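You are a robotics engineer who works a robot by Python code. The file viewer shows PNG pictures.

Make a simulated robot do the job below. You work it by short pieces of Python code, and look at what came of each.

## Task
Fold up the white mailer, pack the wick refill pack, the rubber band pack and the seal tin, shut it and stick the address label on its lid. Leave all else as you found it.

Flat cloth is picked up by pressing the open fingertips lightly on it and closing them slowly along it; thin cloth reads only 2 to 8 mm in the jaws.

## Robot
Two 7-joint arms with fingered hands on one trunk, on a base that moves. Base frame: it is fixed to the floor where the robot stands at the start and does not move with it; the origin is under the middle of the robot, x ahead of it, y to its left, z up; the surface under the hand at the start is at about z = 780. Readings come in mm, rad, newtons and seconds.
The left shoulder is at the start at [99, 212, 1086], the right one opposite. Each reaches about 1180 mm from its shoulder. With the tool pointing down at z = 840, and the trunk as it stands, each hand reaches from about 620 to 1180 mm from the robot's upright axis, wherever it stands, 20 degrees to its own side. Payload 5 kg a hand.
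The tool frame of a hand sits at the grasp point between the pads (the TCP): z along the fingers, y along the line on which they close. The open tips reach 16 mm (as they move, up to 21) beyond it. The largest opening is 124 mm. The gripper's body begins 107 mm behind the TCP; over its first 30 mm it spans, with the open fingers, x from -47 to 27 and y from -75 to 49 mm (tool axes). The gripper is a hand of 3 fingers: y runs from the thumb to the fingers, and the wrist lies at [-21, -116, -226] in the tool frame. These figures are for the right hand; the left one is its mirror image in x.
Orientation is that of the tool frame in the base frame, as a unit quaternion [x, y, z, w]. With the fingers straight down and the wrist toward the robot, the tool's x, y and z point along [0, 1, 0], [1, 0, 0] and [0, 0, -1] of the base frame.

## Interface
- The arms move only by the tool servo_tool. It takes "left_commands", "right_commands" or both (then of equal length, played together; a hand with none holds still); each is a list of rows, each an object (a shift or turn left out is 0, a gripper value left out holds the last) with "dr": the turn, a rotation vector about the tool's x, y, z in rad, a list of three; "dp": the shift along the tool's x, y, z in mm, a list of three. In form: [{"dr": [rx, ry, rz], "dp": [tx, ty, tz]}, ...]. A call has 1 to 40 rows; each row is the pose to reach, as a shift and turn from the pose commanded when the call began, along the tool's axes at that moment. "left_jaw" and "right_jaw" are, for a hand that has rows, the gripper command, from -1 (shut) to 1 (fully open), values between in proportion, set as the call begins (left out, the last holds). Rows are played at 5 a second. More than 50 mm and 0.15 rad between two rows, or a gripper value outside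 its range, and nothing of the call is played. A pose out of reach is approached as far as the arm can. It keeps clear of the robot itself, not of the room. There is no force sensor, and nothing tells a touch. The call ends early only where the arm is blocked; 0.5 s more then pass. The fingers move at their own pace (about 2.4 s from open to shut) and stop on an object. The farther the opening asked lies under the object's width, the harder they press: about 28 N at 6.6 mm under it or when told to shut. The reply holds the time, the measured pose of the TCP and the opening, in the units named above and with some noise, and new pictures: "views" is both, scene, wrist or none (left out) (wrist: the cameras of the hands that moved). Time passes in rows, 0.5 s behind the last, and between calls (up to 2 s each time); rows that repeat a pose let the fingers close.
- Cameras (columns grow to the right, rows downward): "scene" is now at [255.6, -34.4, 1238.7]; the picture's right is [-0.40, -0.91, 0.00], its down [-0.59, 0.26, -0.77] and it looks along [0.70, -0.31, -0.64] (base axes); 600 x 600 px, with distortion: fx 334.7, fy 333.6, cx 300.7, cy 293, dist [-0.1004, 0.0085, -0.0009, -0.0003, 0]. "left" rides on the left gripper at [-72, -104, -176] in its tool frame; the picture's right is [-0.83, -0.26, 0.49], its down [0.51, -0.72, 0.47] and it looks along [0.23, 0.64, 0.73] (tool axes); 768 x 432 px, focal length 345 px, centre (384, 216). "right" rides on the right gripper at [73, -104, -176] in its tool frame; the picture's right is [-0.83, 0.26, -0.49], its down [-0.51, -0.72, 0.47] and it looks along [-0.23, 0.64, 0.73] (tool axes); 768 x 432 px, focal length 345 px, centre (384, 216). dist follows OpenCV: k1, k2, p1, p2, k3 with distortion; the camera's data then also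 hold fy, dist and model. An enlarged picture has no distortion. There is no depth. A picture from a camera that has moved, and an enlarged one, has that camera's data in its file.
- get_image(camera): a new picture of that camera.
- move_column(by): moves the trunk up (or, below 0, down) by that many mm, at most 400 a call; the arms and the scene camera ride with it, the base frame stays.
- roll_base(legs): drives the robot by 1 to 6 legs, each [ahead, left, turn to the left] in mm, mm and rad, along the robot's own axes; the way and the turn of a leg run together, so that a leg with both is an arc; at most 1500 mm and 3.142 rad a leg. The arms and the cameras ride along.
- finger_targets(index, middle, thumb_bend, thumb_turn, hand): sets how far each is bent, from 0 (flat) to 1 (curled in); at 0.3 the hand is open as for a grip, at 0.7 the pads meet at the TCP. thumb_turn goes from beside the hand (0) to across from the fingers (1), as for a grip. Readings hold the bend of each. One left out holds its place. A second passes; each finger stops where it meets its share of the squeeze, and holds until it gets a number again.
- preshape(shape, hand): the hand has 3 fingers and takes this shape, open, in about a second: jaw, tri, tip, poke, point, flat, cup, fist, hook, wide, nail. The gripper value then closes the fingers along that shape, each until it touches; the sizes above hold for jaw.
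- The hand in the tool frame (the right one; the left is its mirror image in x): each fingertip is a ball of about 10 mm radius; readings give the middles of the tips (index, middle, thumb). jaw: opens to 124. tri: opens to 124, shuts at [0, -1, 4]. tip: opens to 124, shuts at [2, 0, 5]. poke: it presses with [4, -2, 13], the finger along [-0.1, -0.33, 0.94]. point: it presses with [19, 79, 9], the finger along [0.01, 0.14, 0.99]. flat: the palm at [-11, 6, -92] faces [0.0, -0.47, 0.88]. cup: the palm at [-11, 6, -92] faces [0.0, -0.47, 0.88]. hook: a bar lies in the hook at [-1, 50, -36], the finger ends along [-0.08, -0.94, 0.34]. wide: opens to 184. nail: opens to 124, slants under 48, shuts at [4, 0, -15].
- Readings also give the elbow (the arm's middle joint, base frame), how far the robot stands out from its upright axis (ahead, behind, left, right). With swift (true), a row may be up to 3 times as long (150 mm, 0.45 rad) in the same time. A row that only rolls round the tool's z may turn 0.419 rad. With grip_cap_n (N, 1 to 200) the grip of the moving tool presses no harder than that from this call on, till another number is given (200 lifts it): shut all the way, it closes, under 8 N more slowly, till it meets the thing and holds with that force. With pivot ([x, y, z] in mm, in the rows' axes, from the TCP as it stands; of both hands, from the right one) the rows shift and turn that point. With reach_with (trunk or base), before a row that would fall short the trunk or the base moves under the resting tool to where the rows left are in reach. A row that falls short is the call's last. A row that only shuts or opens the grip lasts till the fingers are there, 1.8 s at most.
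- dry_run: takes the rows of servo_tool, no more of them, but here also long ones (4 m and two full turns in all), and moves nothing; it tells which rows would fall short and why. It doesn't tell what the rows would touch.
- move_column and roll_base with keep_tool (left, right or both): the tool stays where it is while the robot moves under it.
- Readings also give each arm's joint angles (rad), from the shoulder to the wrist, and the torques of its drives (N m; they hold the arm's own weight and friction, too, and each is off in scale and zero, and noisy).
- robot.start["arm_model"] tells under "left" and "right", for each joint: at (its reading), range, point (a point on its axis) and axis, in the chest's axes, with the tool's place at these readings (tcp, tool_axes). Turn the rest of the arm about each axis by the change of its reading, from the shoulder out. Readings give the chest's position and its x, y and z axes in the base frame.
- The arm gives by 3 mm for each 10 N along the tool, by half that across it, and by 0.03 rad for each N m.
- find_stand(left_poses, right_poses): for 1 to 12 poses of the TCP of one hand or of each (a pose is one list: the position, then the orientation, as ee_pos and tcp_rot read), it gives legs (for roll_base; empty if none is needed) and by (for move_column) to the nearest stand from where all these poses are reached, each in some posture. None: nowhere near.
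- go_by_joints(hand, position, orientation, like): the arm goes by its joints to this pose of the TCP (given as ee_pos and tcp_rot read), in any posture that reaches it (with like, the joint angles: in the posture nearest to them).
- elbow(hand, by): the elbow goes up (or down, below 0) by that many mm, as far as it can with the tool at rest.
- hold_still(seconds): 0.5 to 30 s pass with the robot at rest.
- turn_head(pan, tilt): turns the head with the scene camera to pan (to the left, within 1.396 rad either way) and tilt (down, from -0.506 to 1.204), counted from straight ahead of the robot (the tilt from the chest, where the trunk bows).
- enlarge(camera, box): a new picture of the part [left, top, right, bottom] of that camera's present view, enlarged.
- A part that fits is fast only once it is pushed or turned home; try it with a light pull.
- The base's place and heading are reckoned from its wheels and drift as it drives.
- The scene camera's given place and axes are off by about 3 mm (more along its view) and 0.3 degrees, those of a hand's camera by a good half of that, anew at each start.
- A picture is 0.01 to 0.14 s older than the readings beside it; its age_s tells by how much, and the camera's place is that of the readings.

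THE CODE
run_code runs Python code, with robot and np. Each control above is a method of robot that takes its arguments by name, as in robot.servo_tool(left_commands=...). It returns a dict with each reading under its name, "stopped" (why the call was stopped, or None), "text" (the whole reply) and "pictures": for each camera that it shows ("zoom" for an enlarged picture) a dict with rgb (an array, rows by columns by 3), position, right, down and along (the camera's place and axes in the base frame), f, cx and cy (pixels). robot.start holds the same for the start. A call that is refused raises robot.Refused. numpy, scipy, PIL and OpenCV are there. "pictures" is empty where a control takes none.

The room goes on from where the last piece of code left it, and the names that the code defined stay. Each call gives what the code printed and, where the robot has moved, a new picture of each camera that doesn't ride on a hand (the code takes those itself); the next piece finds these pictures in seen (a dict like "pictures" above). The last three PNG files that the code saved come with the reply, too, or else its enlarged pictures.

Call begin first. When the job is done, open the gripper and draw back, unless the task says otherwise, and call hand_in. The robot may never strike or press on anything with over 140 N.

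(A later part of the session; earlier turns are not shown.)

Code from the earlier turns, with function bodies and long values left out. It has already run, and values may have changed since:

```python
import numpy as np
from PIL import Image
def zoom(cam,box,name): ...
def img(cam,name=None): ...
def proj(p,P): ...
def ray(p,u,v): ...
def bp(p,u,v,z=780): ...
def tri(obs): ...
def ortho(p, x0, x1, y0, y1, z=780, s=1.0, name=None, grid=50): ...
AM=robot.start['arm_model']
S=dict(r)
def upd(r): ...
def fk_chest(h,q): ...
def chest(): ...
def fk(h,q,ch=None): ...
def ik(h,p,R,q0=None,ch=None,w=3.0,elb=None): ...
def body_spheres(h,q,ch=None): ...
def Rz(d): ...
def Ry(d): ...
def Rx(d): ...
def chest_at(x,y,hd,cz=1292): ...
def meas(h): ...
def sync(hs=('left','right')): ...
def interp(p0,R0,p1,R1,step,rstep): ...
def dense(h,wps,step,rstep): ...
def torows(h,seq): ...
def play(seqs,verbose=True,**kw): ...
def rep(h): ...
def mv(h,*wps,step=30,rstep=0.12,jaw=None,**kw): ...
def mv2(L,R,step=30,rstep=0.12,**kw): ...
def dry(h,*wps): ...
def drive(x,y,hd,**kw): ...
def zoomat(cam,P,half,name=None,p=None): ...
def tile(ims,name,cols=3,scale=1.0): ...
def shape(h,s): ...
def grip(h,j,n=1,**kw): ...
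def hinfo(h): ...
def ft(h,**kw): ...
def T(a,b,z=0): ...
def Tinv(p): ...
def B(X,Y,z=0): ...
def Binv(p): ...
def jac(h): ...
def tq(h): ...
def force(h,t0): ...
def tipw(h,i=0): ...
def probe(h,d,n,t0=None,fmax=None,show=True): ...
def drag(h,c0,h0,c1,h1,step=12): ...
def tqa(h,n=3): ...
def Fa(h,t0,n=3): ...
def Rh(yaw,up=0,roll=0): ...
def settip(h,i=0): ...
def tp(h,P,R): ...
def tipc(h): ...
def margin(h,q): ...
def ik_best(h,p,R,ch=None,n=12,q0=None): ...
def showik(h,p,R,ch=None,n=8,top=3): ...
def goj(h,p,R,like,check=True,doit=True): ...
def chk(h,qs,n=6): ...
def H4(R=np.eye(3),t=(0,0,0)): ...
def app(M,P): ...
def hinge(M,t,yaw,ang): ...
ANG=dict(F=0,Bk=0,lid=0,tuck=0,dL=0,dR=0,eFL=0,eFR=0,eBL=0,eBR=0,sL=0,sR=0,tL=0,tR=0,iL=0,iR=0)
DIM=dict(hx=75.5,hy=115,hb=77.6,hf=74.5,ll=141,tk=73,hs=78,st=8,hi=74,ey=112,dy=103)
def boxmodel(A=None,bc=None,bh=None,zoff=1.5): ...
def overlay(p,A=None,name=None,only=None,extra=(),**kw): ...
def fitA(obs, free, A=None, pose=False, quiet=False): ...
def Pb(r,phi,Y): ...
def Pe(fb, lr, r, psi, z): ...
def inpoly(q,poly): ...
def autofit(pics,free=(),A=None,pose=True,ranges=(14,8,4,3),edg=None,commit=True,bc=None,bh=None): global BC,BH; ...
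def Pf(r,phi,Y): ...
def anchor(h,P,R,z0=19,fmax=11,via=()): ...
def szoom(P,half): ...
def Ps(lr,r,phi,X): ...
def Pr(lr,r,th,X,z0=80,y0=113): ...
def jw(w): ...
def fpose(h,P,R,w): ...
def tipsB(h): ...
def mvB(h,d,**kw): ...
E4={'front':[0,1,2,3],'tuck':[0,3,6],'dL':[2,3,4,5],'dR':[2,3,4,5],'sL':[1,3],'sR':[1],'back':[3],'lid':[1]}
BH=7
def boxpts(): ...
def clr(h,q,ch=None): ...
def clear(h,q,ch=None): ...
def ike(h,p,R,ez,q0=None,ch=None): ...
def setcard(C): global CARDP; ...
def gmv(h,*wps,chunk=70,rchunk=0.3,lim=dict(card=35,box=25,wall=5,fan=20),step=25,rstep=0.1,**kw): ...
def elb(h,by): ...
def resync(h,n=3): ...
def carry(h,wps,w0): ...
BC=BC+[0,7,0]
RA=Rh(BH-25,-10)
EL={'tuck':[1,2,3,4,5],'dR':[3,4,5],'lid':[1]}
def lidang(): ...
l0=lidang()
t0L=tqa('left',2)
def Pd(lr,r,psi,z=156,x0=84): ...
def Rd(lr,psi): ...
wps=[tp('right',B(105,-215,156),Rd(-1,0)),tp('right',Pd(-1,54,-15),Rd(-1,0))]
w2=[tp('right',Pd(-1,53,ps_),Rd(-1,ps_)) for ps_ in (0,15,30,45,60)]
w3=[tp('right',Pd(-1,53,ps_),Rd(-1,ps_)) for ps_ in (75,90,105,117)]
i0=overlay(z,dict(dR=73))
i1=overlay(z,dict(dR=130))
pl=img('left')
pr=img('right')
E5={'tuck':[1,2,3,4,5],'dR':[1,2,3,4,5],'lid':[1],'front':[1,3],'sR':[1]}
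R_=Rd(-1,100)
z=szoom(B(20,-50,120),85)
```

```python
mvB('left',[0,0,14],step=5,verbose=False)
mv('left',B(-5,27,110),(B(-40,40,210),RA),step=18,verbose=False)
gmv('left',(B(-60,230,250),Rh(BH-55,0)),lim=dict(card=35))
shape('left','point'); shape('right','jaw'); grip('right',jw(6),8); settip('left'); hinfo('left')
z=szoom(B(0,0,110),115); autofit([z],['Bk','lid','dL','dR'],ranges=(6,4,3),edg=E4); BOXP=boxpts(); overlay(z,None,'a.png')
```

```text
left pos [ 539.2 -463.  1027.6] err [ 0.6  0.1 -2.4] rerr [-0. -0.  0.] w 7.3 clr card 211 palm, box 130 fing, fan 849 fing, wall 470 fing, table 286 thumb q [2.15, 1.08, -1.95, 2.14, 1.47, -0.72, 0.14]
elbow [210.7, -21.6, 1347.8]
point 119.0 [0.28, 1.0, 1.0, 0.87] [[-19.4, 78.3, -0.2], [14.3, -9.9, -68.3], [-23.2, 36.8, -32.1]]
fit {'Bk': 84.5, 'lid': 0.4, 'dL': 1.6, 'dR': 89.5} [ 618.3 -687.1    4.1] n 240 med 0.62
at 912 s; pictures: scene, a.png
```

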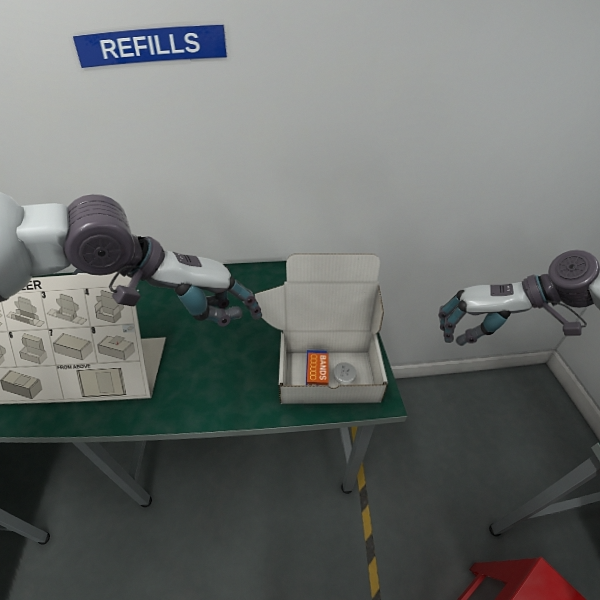

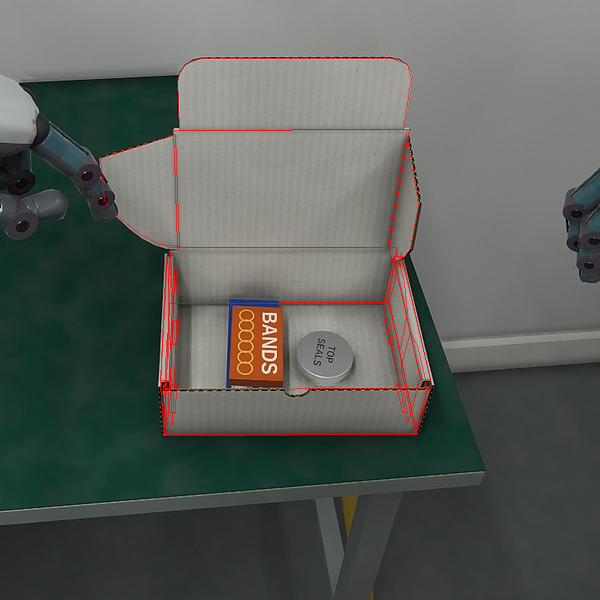

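```python
print([Binv(bp(z,*a,815)) for a in [(232,306),(282,307),(282,380),(229,380)]])
RA=Rh(BH+10,-10)
gmv('right',(B(-70,-170,260),Rh(BH+45,-5)),(B(-50,10,220),RA),lim=dict(fan=20,box=20))
mv('right',(B(-5,18,110),RA),(B(2,18,62),RA),step=18); resync('right',2)
EL={'tuck':[1,2,3,4,5],'dL':[3,4,5],'lid':[1]}
l0=lidang()
for k in range(7):
    mvB('right',[3,0,0],verbose=False); l=lidang()
    if l<l0-0.4: break
print(Binv(meas('right')[0]))
t0R=tqa('right',2); mvB('right',[0,0,-6],step=4,verbose=False)
probe('right',[0,0,-2.5],7,t0=t0R,fmax=15,show=False); print(force('right',t0R)); lidang()
def RdL(psi): return Rh(BH-np.interp(psi,[0,40,100],[80,72,60]),-8)
q=None
for w in [tp('left',B(40,215,160),RdL(40)),tp('left',B(105,200,156),RdL(0)),tp('left',Pd(1,54,-15,x0=87),RdL(0)),tp('left',Pd(1,53,60),RdL(60)),tp('left',Pd(1,53,126),RdL(126))]:
    q,e=ik('left',*w,q0=q,w=1); print(np.round(q,2),round(e),clear('left',q))
```

```text
[array([45. , 51.2, 35. ]), array([43.6,  1.8, 35. ]), array([-40.1,   7.2,  35. ]), array([-40. ,  55.7,  35. ])]
right pos [ 569.5 -682.7 1001.6] err [ 1.8 -2.   1.6] rerr [ 4. -3. -6.] w 6.1 clr card 393 fing, box 57 fing, fan 253 upper, wall 442 fing, table 252 fing q [2.04, 0.76, -1.84, 2.13, 1.07, -1.21, 1.32]
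elbow [403.4, -1145.4, 1332.5]
right pos [ 620.5 -672.4  841.5] err [ 1.5 -3.4 -0.5] rerr [ 2. -0. -1.] w 6.1 clr card 353 cam, box -5 fing, fan 249 upper, wall 389 fing, table 93 fing q [1.84, 0.65, -1.94, 1.88, 0.86, -1.02, 1.34]
fit {'lid': 0.4}  n 49 med 0.04
fit {'lid': 0.4}  n 52 med 0.02
fit {'lid': 0.4}  n 47 med 0.00
fit {'lid': 0.4}  n 52 med 0.04
fit {'lid': -0.8}  n 51 med 0.01
[15.5 15.3 63.1]
[ 0.6  0.1 19.1]
fit {'lid': -1.6}  n 51 med 0.48
[ 1.9  0.9 -1.8  1.7  1.9 -0.9 -0.6] 0 card 80 wrist, box 58 fing, fan 920 fing, wall 365 wrist, table 203 fing
[ 1.9  0.8 -1.8  1.4  2.  -1.  -0.9] 0 card 84 wrist, box 41 fing, fan 930 fing, wall 282 wrist, table 199 fing
[ 1.9  0.7 -1.8  1.4  1.9 -1.  -0.8] 0 card 113 fore, box 17 fing, fan 887 fing, wall 289 wrist, table 199 fing
[ 1.9  0.8 -1.9  1.8  1.7 -0.8 -0.3] 0 card 146 wrist, box 21 fing, fan 840 fing, wall 382 palm, table 199 fing
[ 2.   0.8 -1.9  1.8  1.5 -0.8  0. ] 0 card 184 fore, box 12 fing, fan 787 fing, wall 394 fing, table 199 fing
at 929 s; pictures: scene, 1018_zoom.png, 1021_zoom.png, 1031_zoom.png
```

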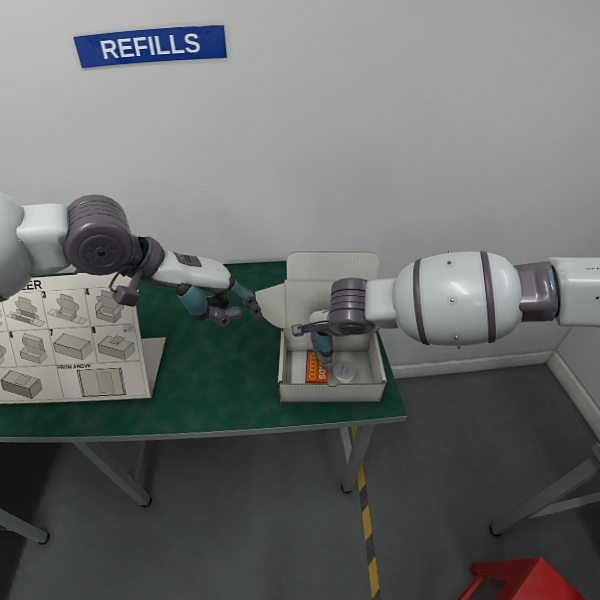

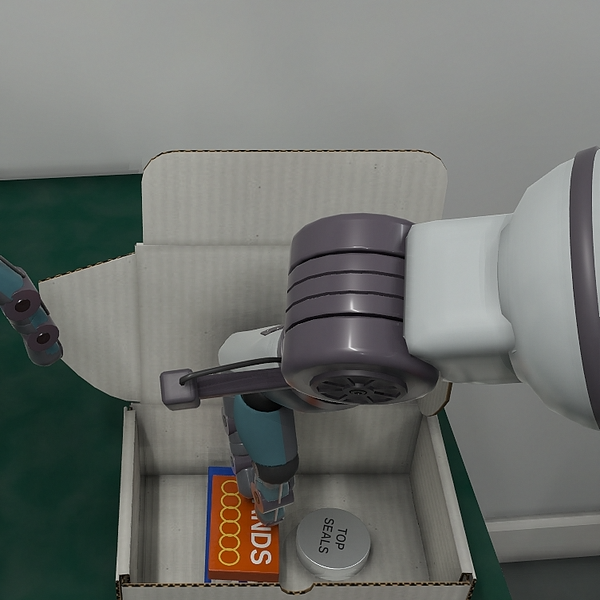

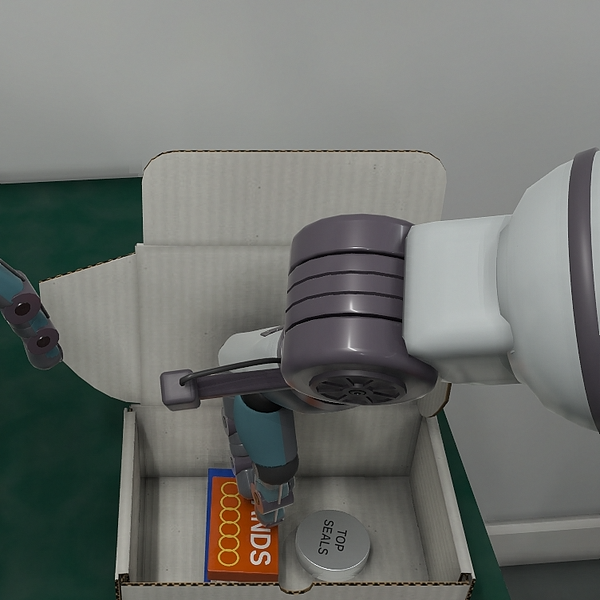

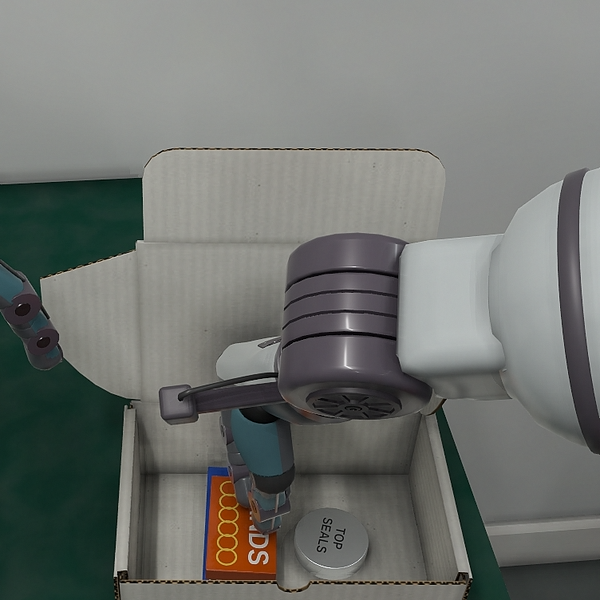

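```python
resync('left',2)
X0=90
wps=[tp('left',B(40,215,160),RdL(40)),tp('left',B(112,203,156),RdL(0)),tp('left',Pd(1,54,-20,x0=X0),RdL(0))]
gmv('left',*wps,lim=dict(card=45),step=15)
mv('left',*[tp('left',Pd(1,53,ps_,x0=X0),RdL(ps_)) for ps_ in (0,15,30,45,60)],step=6,rstep=0.05)
z=szoom(B(20,50,130),85); i0=overlay(z,dict(dL=73))
mv('left',*[tp('left',Pd(1,53,ps_,x0=X0),RdL(ps_)) for ps_ in (75,90,105,120)],step=6,rstep=0.05); print(Binv(tipw('left')))
z=szoom(B(20,50,130),85); i1=overlay(z,dict(dL=132))
mv('left',*[tp('left',Pd(1,53,ps_,x0=X0),RdL(100)) for ps_ in (100,85,65)],tp('left',B(15,190,165),RdL(100)),step=6)
z=szoom(B(20,50,130),85); pr=img('right')
E6={'tuck':[1,2,3,4,5],'dL':[1,2,3,4,5],'lid':[1]}
autofit([z,pr],['lid','dL'],A=dict(dL=87),pose=False,ranges=(8,4,3),edg=E6)
tile([i0,i1,overlay(z)],'a.png',3); overlay(pr,None,'b.png')
```

```text
left pos [ 715.7 -446.2  947.1] err [ 0.2 -0.1  0.4] rerr [5. 1. 1.] w 119.0 clr card 117 fore, box 21 fing, fan 887 fing, wall 282 wrist, table 199 fing q [1.94, 0.7, -1.85, 1.42, 2.01, -0.94, -0.86]
elbow [353.6, -138.9, 1301.1]
left pos [ 638.2 -477.   947.1] err [ 1.8 -0.4  0.4] rerr [4. 1. 2.] w 119.0 clr card 145 wrist, box 15 fing, fan 841 fing, wall 375 palm, table 199 fing q [2.04, 0.8, -1.98, 1.74, 1.77, -0.75, -0.36]
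left pos [ 629.1 -533.7  945.6] err [-0.3 -1.1 -1.1] rerr [-2. -4. -3.] w 119.0 clr card 189 fore, box 11 fing, fan 790 fing, wall 392 fing, table 199 fing q [2.07, 0.72, -2.02, 1.8, 1.59, -0.69, 0.01]
[ 43.6  76.1 154.4]
left pos [ 592.6 -424.4  956.2] err [ 0.3 -3.   0.5] rerr [-2. -5. -5.] w 0.0 clr card 127 wrist, box 63 fing, fan 888 fing, wall 409 fing, table 210 fing q [2.11, 0.95, -2.04, 1.89, 1.66, -0.73, -0.19]
fit {'lid': -2.3, 'dL': 86.3}  n 64 med 0.50
at 952 s; pictures: scene, a.png, b.png
```

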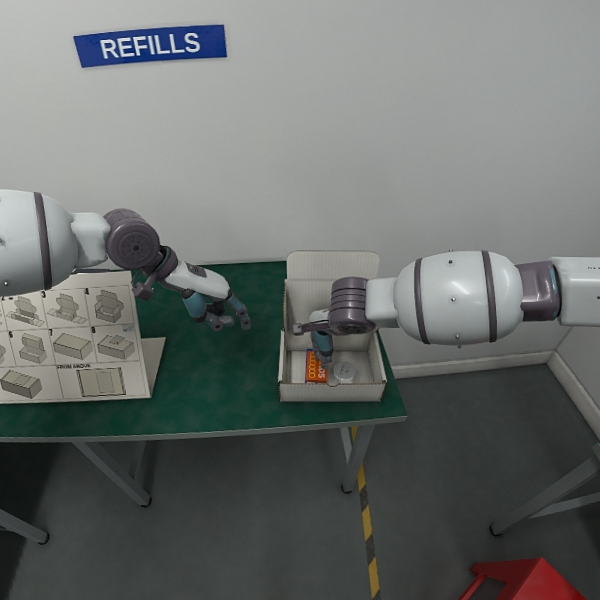

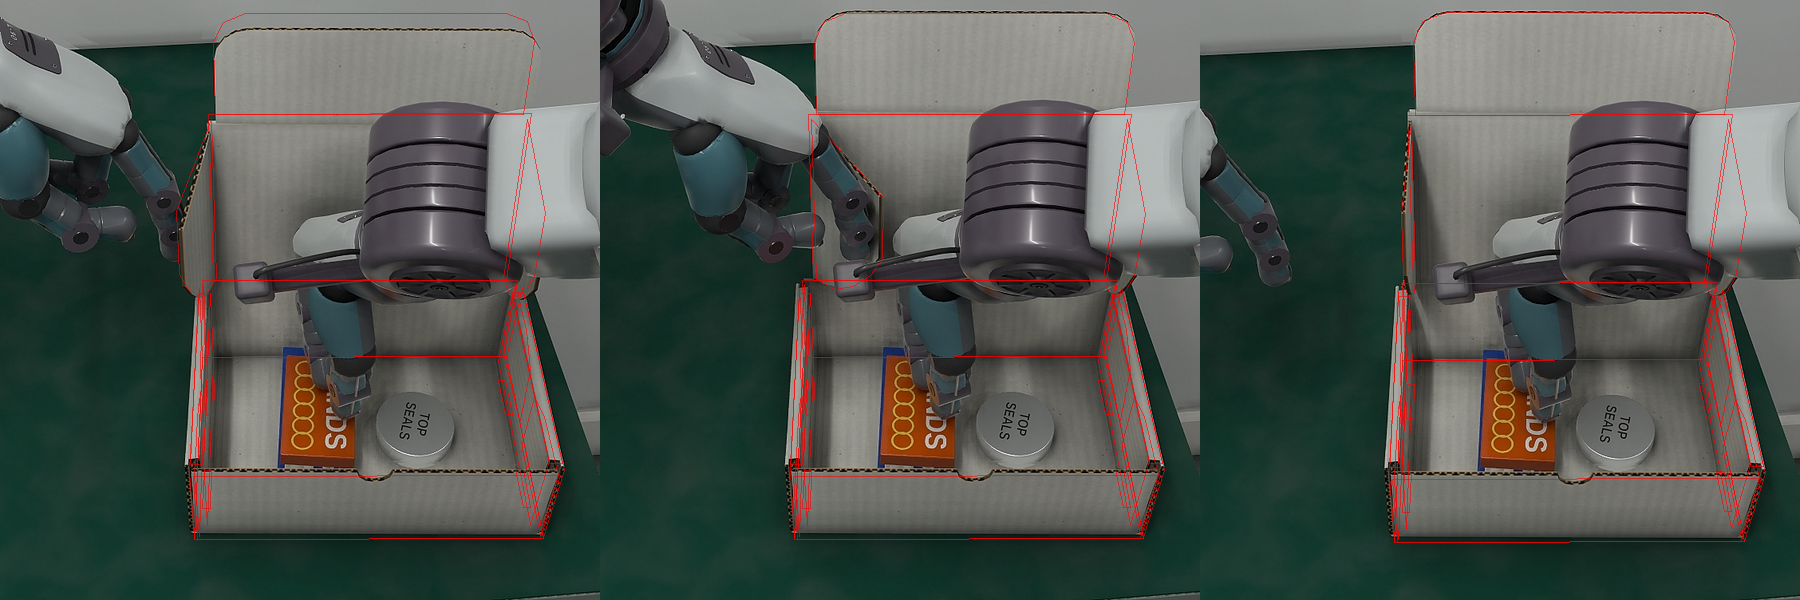

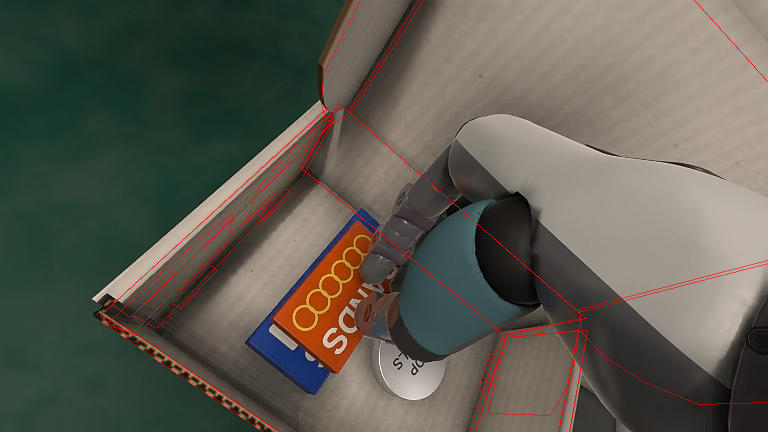

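```python
import inspect
upd(robot.hold_still(seconds=0.5))
print(S.keys())
print(BC,BH,ANG)
print(Binv(meas('right')[0]) if isinstance(meas('right'),tuple) else meas('right'))
p=img('scene','a.png')
```

```text
dict_keys(['stopped', 'text', 't', 'left_ee_pos', 'left_tcp_rot', 'left_gripper_width', 'left_shape', 'left_bend', 'left_fingertips', 'left_joint angles', 'left_joint torques', 'left_elbow', 'right_ee_pos', 'right_tcp_rot', 'right_gripper_width', 'right_shape', 'right_bend', 'right_fingertips', 'right_joint angles', 'right_joint torques', 'right_elbow', 'trunk travel left (down, up)', 'robot x, y, heading', 'stands out', 'chest position', 'chest axes', 'head pan, tilt', 'pictures', "right joints allow a turn about the tool's z of", "left joints allow a turn about the tool's z of"])
[ 618.3 -687.1    0. ] 4.083627732714666 {'F': 89.4, 'Bk': 84.5, 'lid': -2.3, 'tuck': -0.3, 'dL': 86.3, 'dR': 89.5, 'eFL': 90, 'eFR': 90, 'eBL': 90, 'eBR': 90, 'sL': 90, 'sR': 90, 'tL': 90, 'tR': 90, 'iL': 90, 'iR': 90}
[14.8 17.8 53.3]
at 952 s; pictures: scene, a.png
```

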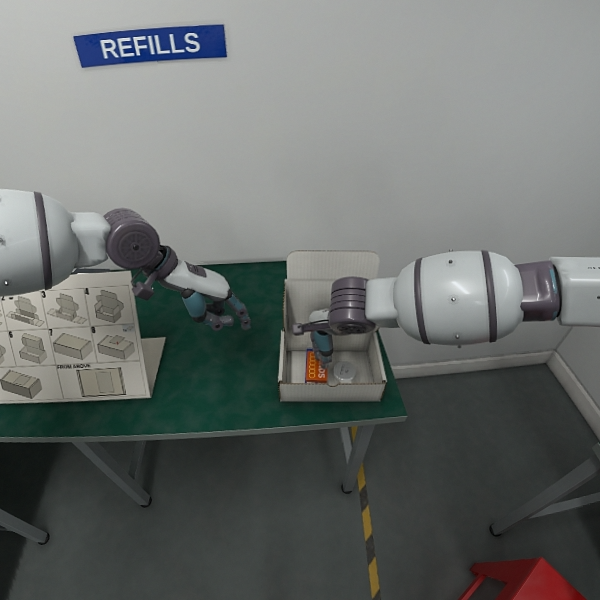

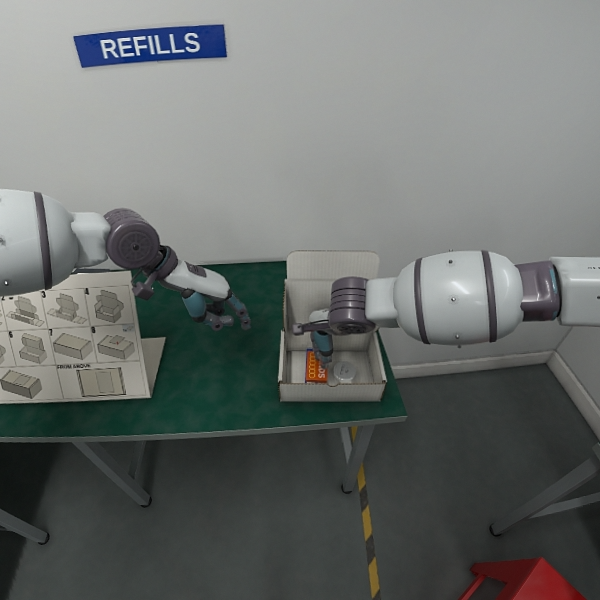

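```python
print(DIM)
z=szoom(B(20,0,100),70)
```

```text
{'hx': 75.5, 'hy': 115, 'hb': 77.6, 'hf': 74.5, 'll': 141, 'tk': 73, 'hs': 78, 'st': 8, 'hi': 74, 'ey': 112, 'dy': 103}
at 952 s; pictures: 1056_zoom.png
```

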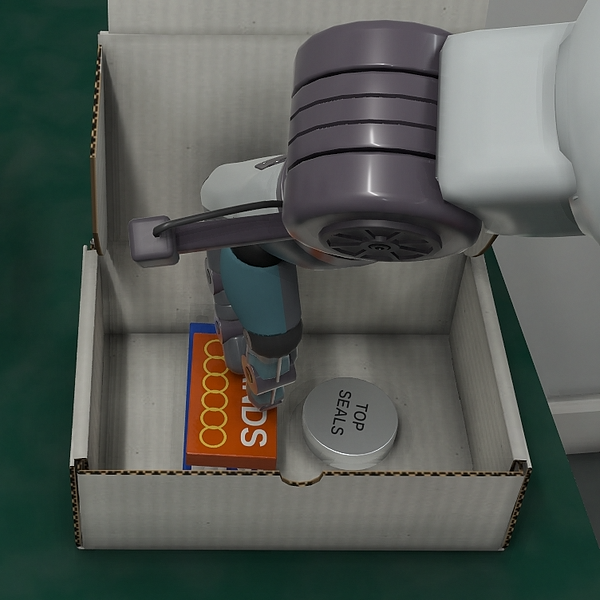

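```python
L=dict(card=35,wall=5,fan=20)
W=lambda psi: tp('left',Pd(1,53,psi,x0=90),RdL(max(psi,100)))
gmv('left',W(55),lim=L)
mv('left',*[W(a) for a in (70,85,100,110,118,125)],step=8)
print(tipsB('left'))
z1=szoom(B(50,60,150),70)
mv('left',*[W(a) for a in (115,100,85,70,55)],step=12)
gmv('left',tp('left',B(15,190,165),RdL(100)),lim=L)
z2=szoom(B(50,60,150),70)
zl=img('left')
autofit([z2],['dL','lid'],pose=False,ranges=(8,4,3),edg=E6,commit=False)
tile([Image.fromarray(z1['rgb']),overlay(z2,only=['dL','sL','lid']),overlay(zl,only=['dL','sL','lid'])],'a.png',2,1)
```

```text
left pos [ 628.3 -477.4  947.2] err [ 0.4 -1.8  0.5] rerr [-2.  1. -3.] w 0.0 clr card 150 wrist, box 18 fing, fan 844 fing, wall 383 fing, table 200 fing q [2.08, 0.81, -2.02, 1.8, 1.66, -0.71, -0.12]
elbow [315.7, -98.6, 1341.4]
left pos [ 632.7 -537.   946.3] err [ 0.5 -0.7 -0.4] rerr [-2.  1. -5.] w 119.0 clr card 189 fore, box 7 fing, fan 789 fing, wall 390 fing, table 197 fing q [2.08, 0.7, -2.03, 1.79, 1.6, -0.69, 0.01]
[[ 46.2  73.1 155.5]
 [ 37.4 156.2 235.3]
 [ 25.2 101.7 193. ]]
left pos [ 628.  -476.2  946.3] err [ 0.1 -0.6 -0.4] rerr [-2.  1. -3.] w 119.0 clr card 147 wrist, box 18 fing, fan 846 fing, wall 383 fing, table 199 fing q [2.07, 0.81, -2.03, 1.8, 1.66, -0.7, -0.13]
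left pos [ 590.1 -421.8  956.4] err [-2.2 -0.4  0.7] rerr [-1. -1. -3.] w 119.0 clr card 128 wrist, box 65 fing, fan 887 fing, wall 412 fing, table 209 fing q [2.11, 0.96, -2.04, 1.89, 1.66, -0.73, -0.19]
elbow [259.7, -54.3, 1337.9]
fit {'dL': 90.5, 'lid': -2.3}  n 54 med 0.50
at 959 s; pictures: scene, a.png
```

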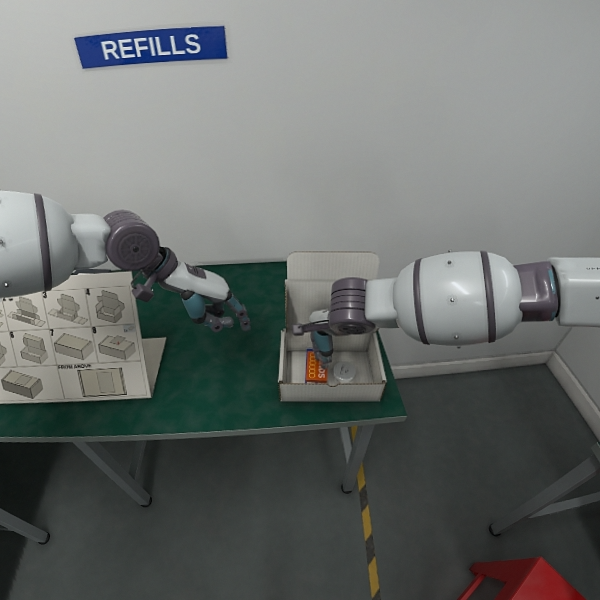

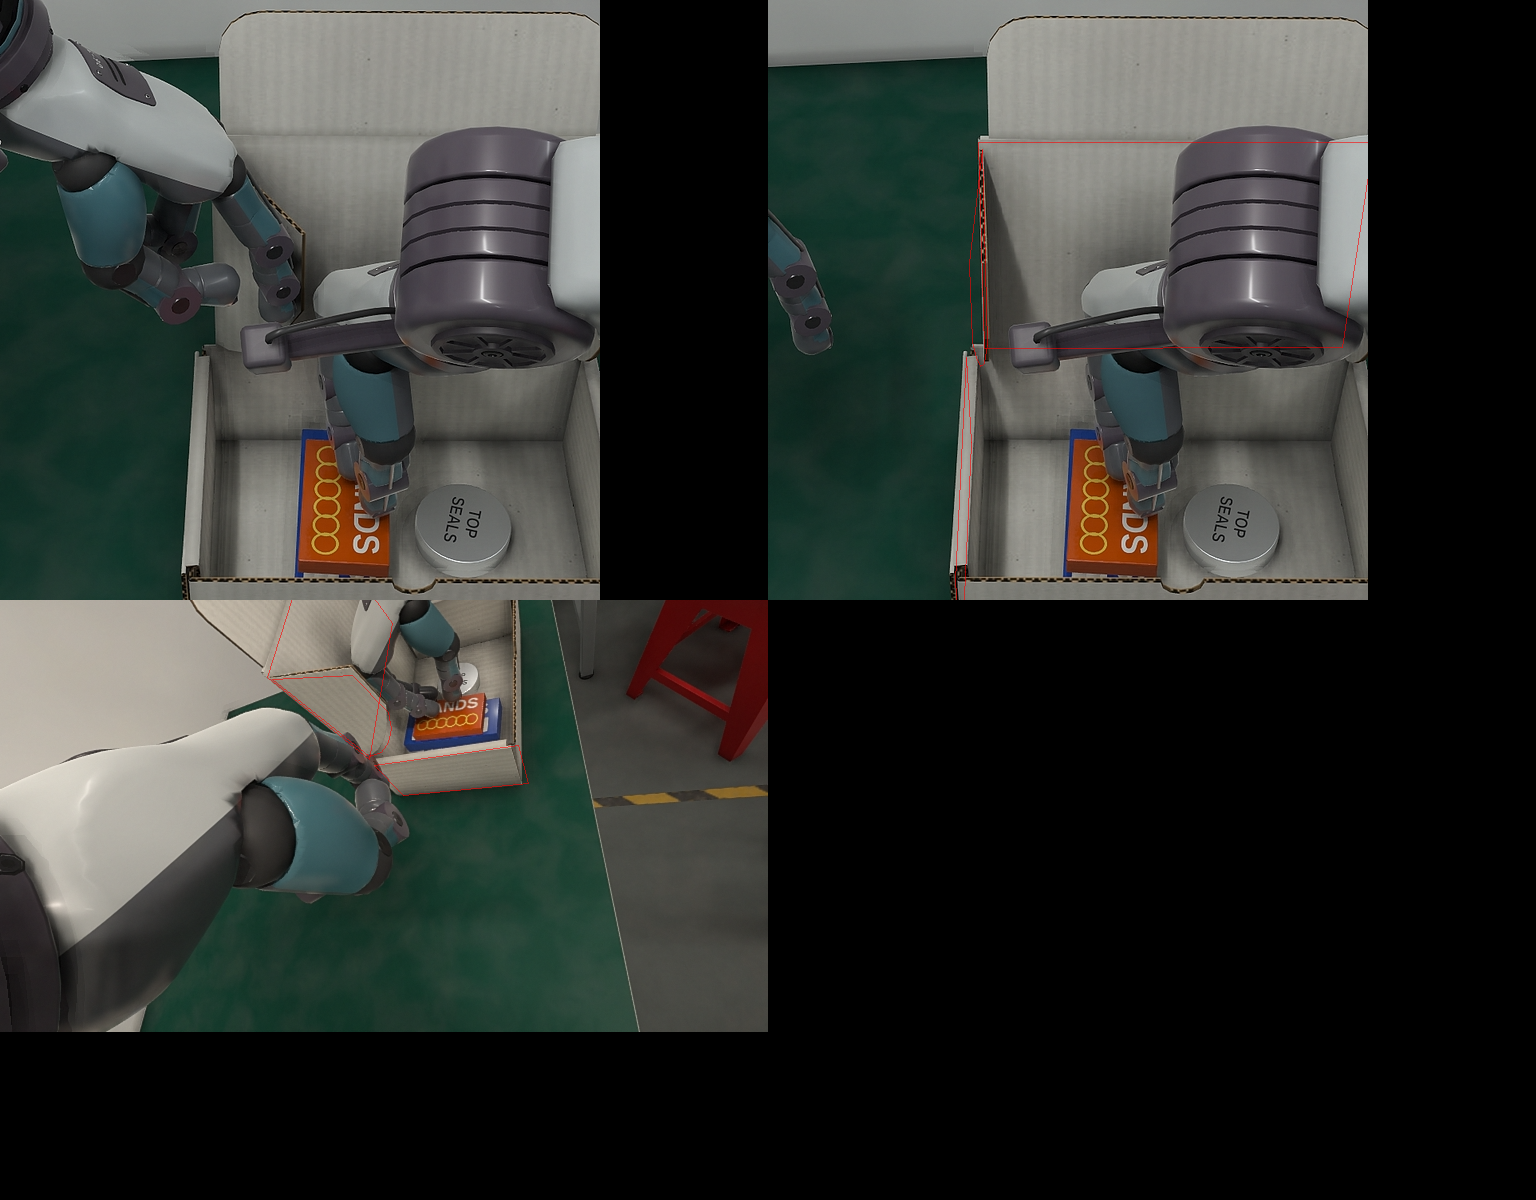

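```python
ANG['dL']=90.5
mvB('right',[0,0,14],step=7)
mv('right',B(-5,18,110),step=15)
gmv('right',B(-50,10,220),lim=L)
gmv('right',B(-60,-150,330),lim=L)
resync('right')
z=szoom(B(30,0,130),85)
zr=img('right'); zl=img('left')
autofit([z],['lid','tuck','dL','dR','Bk','F'],edg=E4,ranges=(8,5,3))
tile([overlay(z,only=['dL','dR','sL','sR','lid','tuck','front']),overlay(zr,only=['dL','dR','sL','sR','lid','tuck','front']),overlay(zl,only=['dL','dR','sL','sR','lid','tuck','front'])],'a.png',2,1)
print(Tinv(B(-75.5,-115,0)),Tinv(B(-75.5,115,0)))
print(np.round(AM['right']['range'],2))
```

```text
right pos [ 633.7 -670.   836.5] err [ 1.3  1.9 -0.7] rerr [-4.  1.  0.] w 6.2 clr card 348 cam, box -18 fing, fan 254 upper, wall 377 fing, table 89 fing q [1.83, 0.63, -1.94, 1.84, 0.87, -1.01, 1.31]
right pos [ 611.8 -667.5  890.4] err [-0.2  2.   0.4] rerr [-4.  1.  0.] w 6.2 clr card 362 cam, box 5 fing, fan 254 upper, wall 397 fing, table 141 fing q [1.9, 0.66, -1.91, 1.94, 0.92, -1.09, 1.33]
right pos [ 564.8 -678.  1000.4] err [-2.9  2.7  0.4] rerr [-3. -0.  0.] w 6.2 clr card 389 fing, box 62 fing, fan 259 upper, wall 446 fing, table 251 fing q [2.05, 0.75, -1.85, 2.13, 1.06, -1.21, 1.34]
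elbow [409.2, -1139.2, 1338.3]
right pos [ 568.7 -838.9 1111.1] err [-0.4  2.1  1.1] rerr [-3. -0.  2.] w 6.2 clr card 564 fing, box 126 fing, fan 199 upper, wall 468 fing, table 363 fing q [2.22, 1.1, -1.8, 2.18, 1.32, -1.23, 0.96]
elbow [280.1, -1257.2, 1368.3]
fit {'lid': -0.1, 'tuck': 1.3, 'dL': 90.5, 'dR': 89.2, 'Bk': 83.5, 'F': 88.6} [ 622.1 -686.2    3.5] n 245 med 0.43
[42.3 50.4  0. ] [ 64.2 279.4   0. ]
[[-1.1  3. ]
 [-0.4  2.6]
 [-2.6  2.6]
 [ 0.   2.5]
 [-2.9  2.9]
 [-2.   2. ]
 [-3.   3. ]]
at 969 s; pictures: scene, a.png
```

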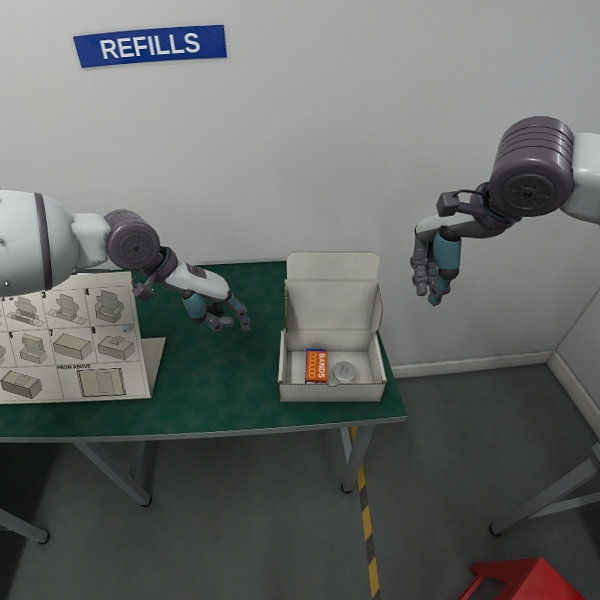

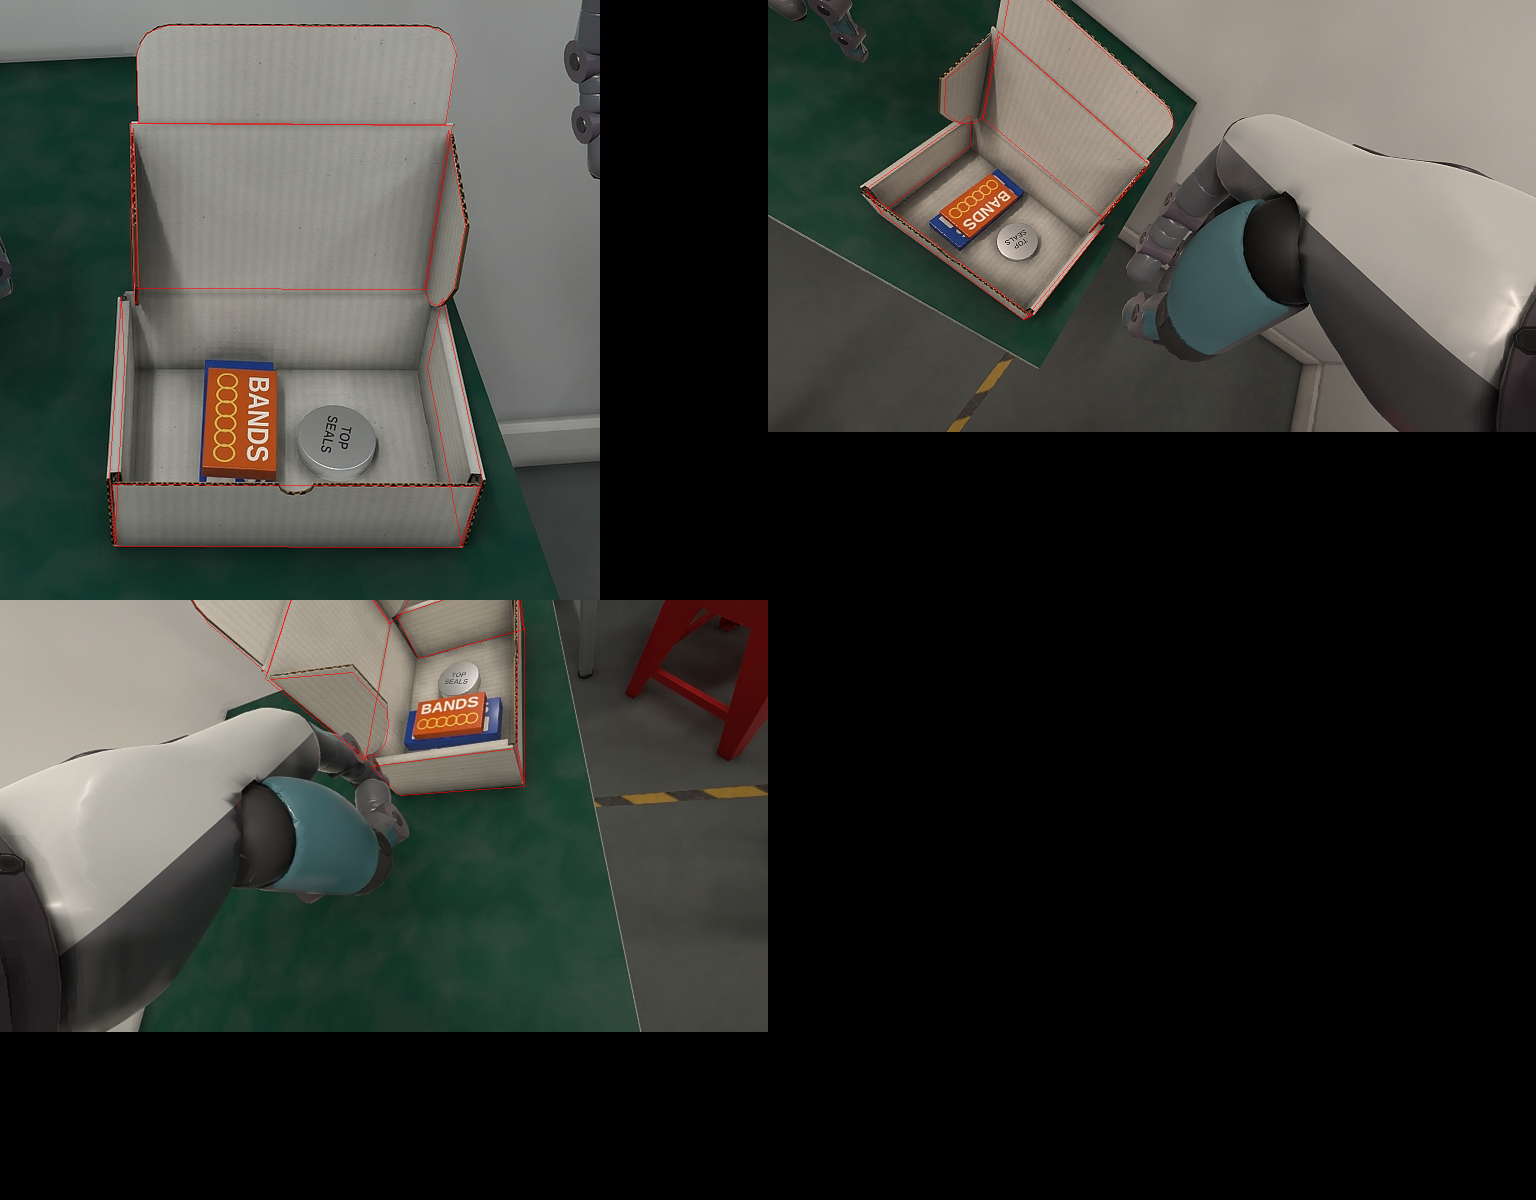

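```python
BOXP=boxpts()
def HG(bk=None):
    bk=ANG['Bk'] if bk is None else bk
    return np.array([75.5+77.6*np.cos(np.radians(bk)),1.5+77.6*np.sin(np.radians(bk))])
def dv(a): return np.array([-np.cos(np.radians(a)),np.sin(np.radians(a))])
def nv(a): return np.array([np.sin(np.radians(a)),np.cos(np.radians(a))])
def mech(be,ta,r,off=0,bk=None): return HG(bk)+141*dv(be)+r*dv(be-ta)+off*nv(be-ta)
def lidp(be,r,off=0,bk=None): return HG(bk)+r*dv(be)+off*nv(be)
def pinchpose(be,ta,lead,Y=0,sw=0,r=60):
    x,z=mech(be,ta,r); R=Rh(BH,90-(be-ta)+lead)@Ry(sw)
    return (B(x,Y,z)-R@np.array([0,0,4.5]),R)
for sw in (-40,-20,0,20,40):
    print('sw',sw)
    q=np.array(S['right_joint angles'])
    for be,ta,ld in [(96.5,0,0),(96,20,10),(95,40,5),(94,60,0),(93,80,-8),(92,98,-18)]:
        p,R=pinchpose(be,ta,ld,0,sw); q,e=ik('right',p,R,q,w=1)
        pts=fk('right',q)[0]
        print('  ',ta,np.round(q,2).tolist(),'e%.0f'%e,'elb',pts[3].round(),'wr',Binv(pts[6]).round(),clear('right',q))
```

```text
sw -40
   0 [2.18, 0.3, -2.0, 1.61, 1.07, -1.62, 1.07] e0 elb [ 476. -945. 1405.] wr [ 43. 103. 443.] card 266 cam, box 33 fing, fan 455 upper, wall 285 fing, table 300 fing
   20 [2.16, 0.3, -2.1, 1.88, 0.62, -1.82, 1.56] e0 elb [ 478. -949. 1394.] wr [-55. 103. 386.] card 266 cam, box 27 fing, fan 448 upper, wall 344 fing, table 277 thumb
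   40 [2.15, 0.23, -2.23, 1.96, 0.46, -2.01, 1.83] e0 elb [ 484. -918. 1385.] wr [-102.  103.  335.] card 264 cam, box 39 fing, fan 465 upper, wall 387 fing, table 241 cam
   60 [2.29, -0.07, -2.57, 1.94, 0.71, -2.01, 2.36] e18 elb [ 466. -784. 1444.] wr [-124.  106.  286.] card 254 cam, box 55 fing, fan 540 upper, wall 417 fing, table 202 cam
   80 [2.26, -0.08, -2.57, 1.9, 0.72, -2.01, 2.46] e81 elb [ 468. -777. 1433.] wr [-115.  114.  277.] card 238 cam, box 47 fing, fan 541 upper, wall 411 fing, table 201 cam
   98 [2.22, -0.08, -2.57, 1.84, 0.69, -2.01, 2.51] e123 elb [ 473. -779. 1412.] wr [-101.  117.  260.] card 225 cam, box 29 thumb, fan 537 upper, wall 399 fing, table 191 cam
sw -20
   0 [2.15, 0.47, -1.89, 1.69, 1.12, -1.43, 1.16] e0 elb [  460. -1021.  1391.] wr [ 45.  44. 469.] card 324 cam, box 43 fing, fan 392 upper, wall 286 fing, table 313 fing
   20 [2.1, 0.52, -1.98, 2.02, 0.5, -1.59, 1.62] e0 elb [  454. -1048.  1365.] wr [-65.  44. 410.] card 324 cam, box 39 fing, fan 355 upper, wall 351 fing, table 288 thumb
   40 [2.05, 0.5, -2.08, 2.11, 0.17, -1.79, 1.81] e0 elb [  461. -1036.  1339.] wr [-118.   44.  355.] card 326 cam, box 52 fing, fan 351 upper, wall 398 fing, table 257 thumb
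   60 [1.96, 0.43, -2.21, 2.1, -0.14, -2.01, 1.94] e0 elb [  471. -1010.  1299.] wr [-153.   44.  286.] card 317 cam, box 73 fing, fan 356 upper, wall 439 fing, table 217 cam
   80 [1.59, 0.53, -1.96, 2.02, -0.71, -2.01, 1.69] e0 elb [  429. -1051.  1151.] wr [-166.   44.  221.] card 303 cam, box 85 thumb, fan 258 upper, wall 467 fing, table 149 fore
   98 [1.47, 0.52, -1.92, 1.91, -0.95, -2.01, 1.7] e0 elb [  409. -1048.  1102.] wr [-166.   44.  170.] card 290 cam, box 56 cam, fan 249 upper, wall 481 fing, table 91 fore
sw 0
   0 [2.09, 0.63, -1.8, 1.74, 1.17, -1.2, 1.23] e0 elb [  433. -1092.  1363.] wr [ 46. -21. 472.] card 391 cam, box 46 fing, fan 315 upper, wall 288 fing, table 317 fing
   20 [1.96, 0.74, -1.8, 2.09, 0.39, -1.29, 1.64] e0 elb [  410. -1137.  1309.] wr [-67. -21. 413.] card 390 cam, box 42 fing, fan 244 upper, wall 356 fing, table 291 thumb
   40 [1.86, 0.75, -1.87, 2.19, -0.05, -1.43, 1.8] e0 elb [  404. -1143.  1268.] wr [-121.  -21.  358.] card 393 cam, box 55 fing, fan 216 upper, wall 403 fing, table 260 thumb
   60 [1.75, 0.73, -1.98, 2.19, -0.48, -1.58, 1.9] e0 elb [  403. -1134.  1225.] wr [-156.  -21.  288.] card 385 cam, box 77 fing, fan 202 upper, wall 445 fing, table 221 thumb
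   80 [1.67, 0.68, -2.06, 2.1, -0.79, -1.71, 1.98] e0 elb [  406. -1116.  1188.] wr [-170.  -21.  222.] card 370 cam, box 97 fing, fan 204 upper, wall 473 fing, table 152 fore
   98 [1.61, 0.63, -2.11, 1.99, -0.98, -1.8, 2.03] e0 elb [  408. -1098.  1161.] wr [-170.  -21.  171.] card 355 cam, box 77 wrist, fan 213 upper, wall 487 fing, table 92 fore
sw 20
   0 [2.0, 0.77, -1.72, 1.78, 1.24, -0.94, 1.28] e0 elb [  400. -1150.  1326.] wr [ 44. -84. 454.] card 444 thumb, box 41 fing, fan 243 upper, wall 292 fing, table 311 fing
   20 [1.74, 0.91, -1.58, 2.09, 0.33, -0.93, 1.67] e0 elb [  354. -1199.  1243.] wr [-59. -84. 396.] card 442 fing, box 37 fing, fan 152 upper, wall 356 fing, table 288 thumb
   40 [1.56, 0.94, -1.55, 2.18, -0.19, -0.97, 1.84] e0 elb [  328. -1211.  1193.] wr [-109.  -84.  343.] card 441 fing, box 50 fing, fan 116 upper, wall 402 fing, table 257 thumb
   60 [1.4, 0.93, -1.58, 2.17, -0.71, -1.03, 2.02] e0 elb [  308. -1210.  1148.] wr [-141.  -84.  278.] card 441 thumb, box 72 fing, fan 100 upper, wall 443 fing, table 218 fore
   80 [1.31, 0.9, -1.63, 2.08, -1.1, -1.13, 2.17] e0 elb [  301. -1200.  1116.] wr [-153.  -84.  216.] card 435 cam, box 83 palm, fan 101 upper, wall 470 fing, table 144 fore
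   98 [1.27, 0.86, -1.67, 1.97, -1.34, -1.22, 2.26] e0 elb [  302. -1185.  1094.] wr [-152.  -84.  167.] card 421 cam, box 62 wrist, fan 111 upper, wall 484 fing, table 88 fore
sw 40
   0 [1.89, 0.89, -1.67, 1.79, 1.34, -0.63, 1.29] e0 elb [  366. -1191.  1289.] wr [  39. -136.  416.] card 461 thumb, box 27 palm, fan 185 upper, wall 296 fing, table 296 fing
   20 [1.39, 0.97, -1.24, 2.02, 0.38, -0.54, 1.61] e0 elb [  299. -1224.  1163.] wr [ -43. -136.  361.] card 461 thumb, box 23 fing, fan 94 upper, wall 352 fing, table 277 thumb
   40 [1.02, 0.93, -0.95, 2.08, -0.12, -0.45, 1.7] e0 elb [  244. -1218.  1076.] wr [ -84. -136.  314.] card 460 thumb, box 35 fing, fan 90 upper, wall 395 fing, table 229 fore
   60 [0.62, 0.72, -0.57, 2.05, -0.5, -0.21, 1.61] e0 elb [  159. -1159.   955.] wr [-109. -136.  256.] card 458 thumb, box 57 fing, fan 183 upper, wall 433 fing, table 110 upper
   80 [0.42, 0.44, -0.3, 1.96, -0.61, 0.14, 1.36] e0 elb [   86. -1056.   871.] wr [-117. -136.  202.] card 454 thumb, box 50 palm, fan 327 upper, wall 459 fing, table 25 upper
   98 [0.37, 0.28, -0.18, 1.86, -0.61, 0.41, 1.17] e0 elb [  61. -987.  844.] wr [-114. -136.  159.] card 451 thumb, box 35 wrist, fan 380 fore, wall 472 fing, table -1 upper
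at 969 s; pictures: none, as the robot has not moved
```

```python
RA=Rh(BH-70,0)
gmv('left',tp('left',B(-48,150,140),RA),lim=L)
mv('left',tp('left',B(-48,111,100),RA),step=15)
p0,R0=pinchpose(96.5,0,0,-25,5)
gmv('right',(p0+[-20,-40,70],R0),lim=L,jaw=jw(50))
mv('right',(p0+[0,0,40],R0))
z=szoom(B(-48,111,85),30); z2=szoom(B(100,-25,290),50)
zr=img('right'); zl=zoomat('left',B(-48,111,85),90)
print(tipsB('left'),tipsB('right'))
tile([overlay(z,only=['tL'],extra=[tipw('left',0),B(-48,111,81)]),overlay(z2,only=['tuck']),overlay(zr,only=['lid','tuck']),overlay(zl,only=['tL'],extra=[tipw('left',0),B(-48,111,81)])],'a.png',2,1)
```

```text
left pos [ 550.5 -459.   921.8] err [-1.   0.9  2. ] rerr [5. 5. 5.] w 119.0 clr card 139 wrist, box 76 fing, fan 843 fing, wall 462 palm, table 178 thumb q [1.99, 1.0, -2.01, 1.97, 1.71, -0.59, -0.41]
elbow [248.3, -41.4, 1307.4]
left pos [ 554.  -500.1  880.1] err [ 0.1 -1.3  0.3] rerr [ 3.  5. -4.] w 119.0 clr card 150 wrist, box 45 fing, fan 808 fing, wall 466 palm, table 137 thumb q [1.95, 0.9, -2.04, 1.94, 1.61, -0.52, -0.3]
right pos [ 711.1 -744.  1132.8] err [0.1 0.9 0. ] rerr [ 4.  3. -0.] w 48.6 clr card 501 cam, box 100 fing, fan 272 upper, wall 317 fing, table 387 fing q [2.19, 0.8, -1.77, 1.83, 1.3, -1.18, 1.14]
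elbow [382.7, -1161.5, 1382.3]
right pos [ 732.  -706.  1103.7] err [ 1.  -1.1  0.9] rerr [-0.  4.  0.] w 48.6 clr card 450 cam, box 79 fing, fan 292 upper, wall 291 fing, table 357 fing q [2.14, 0.71, -1.77, 1.76, 1.26, -1.16, 1.18]
[[-48.3 112.3  99.7]
 [-46.  205.4 168.3]
 [-65.7 148.9 132. ]] [[143.1 -17.4 315.1]
 [142.6 -42.8 313.5]
 [ 72.8 -26.3 323.5]]
at 977 s; pictures: scene, a.png
```

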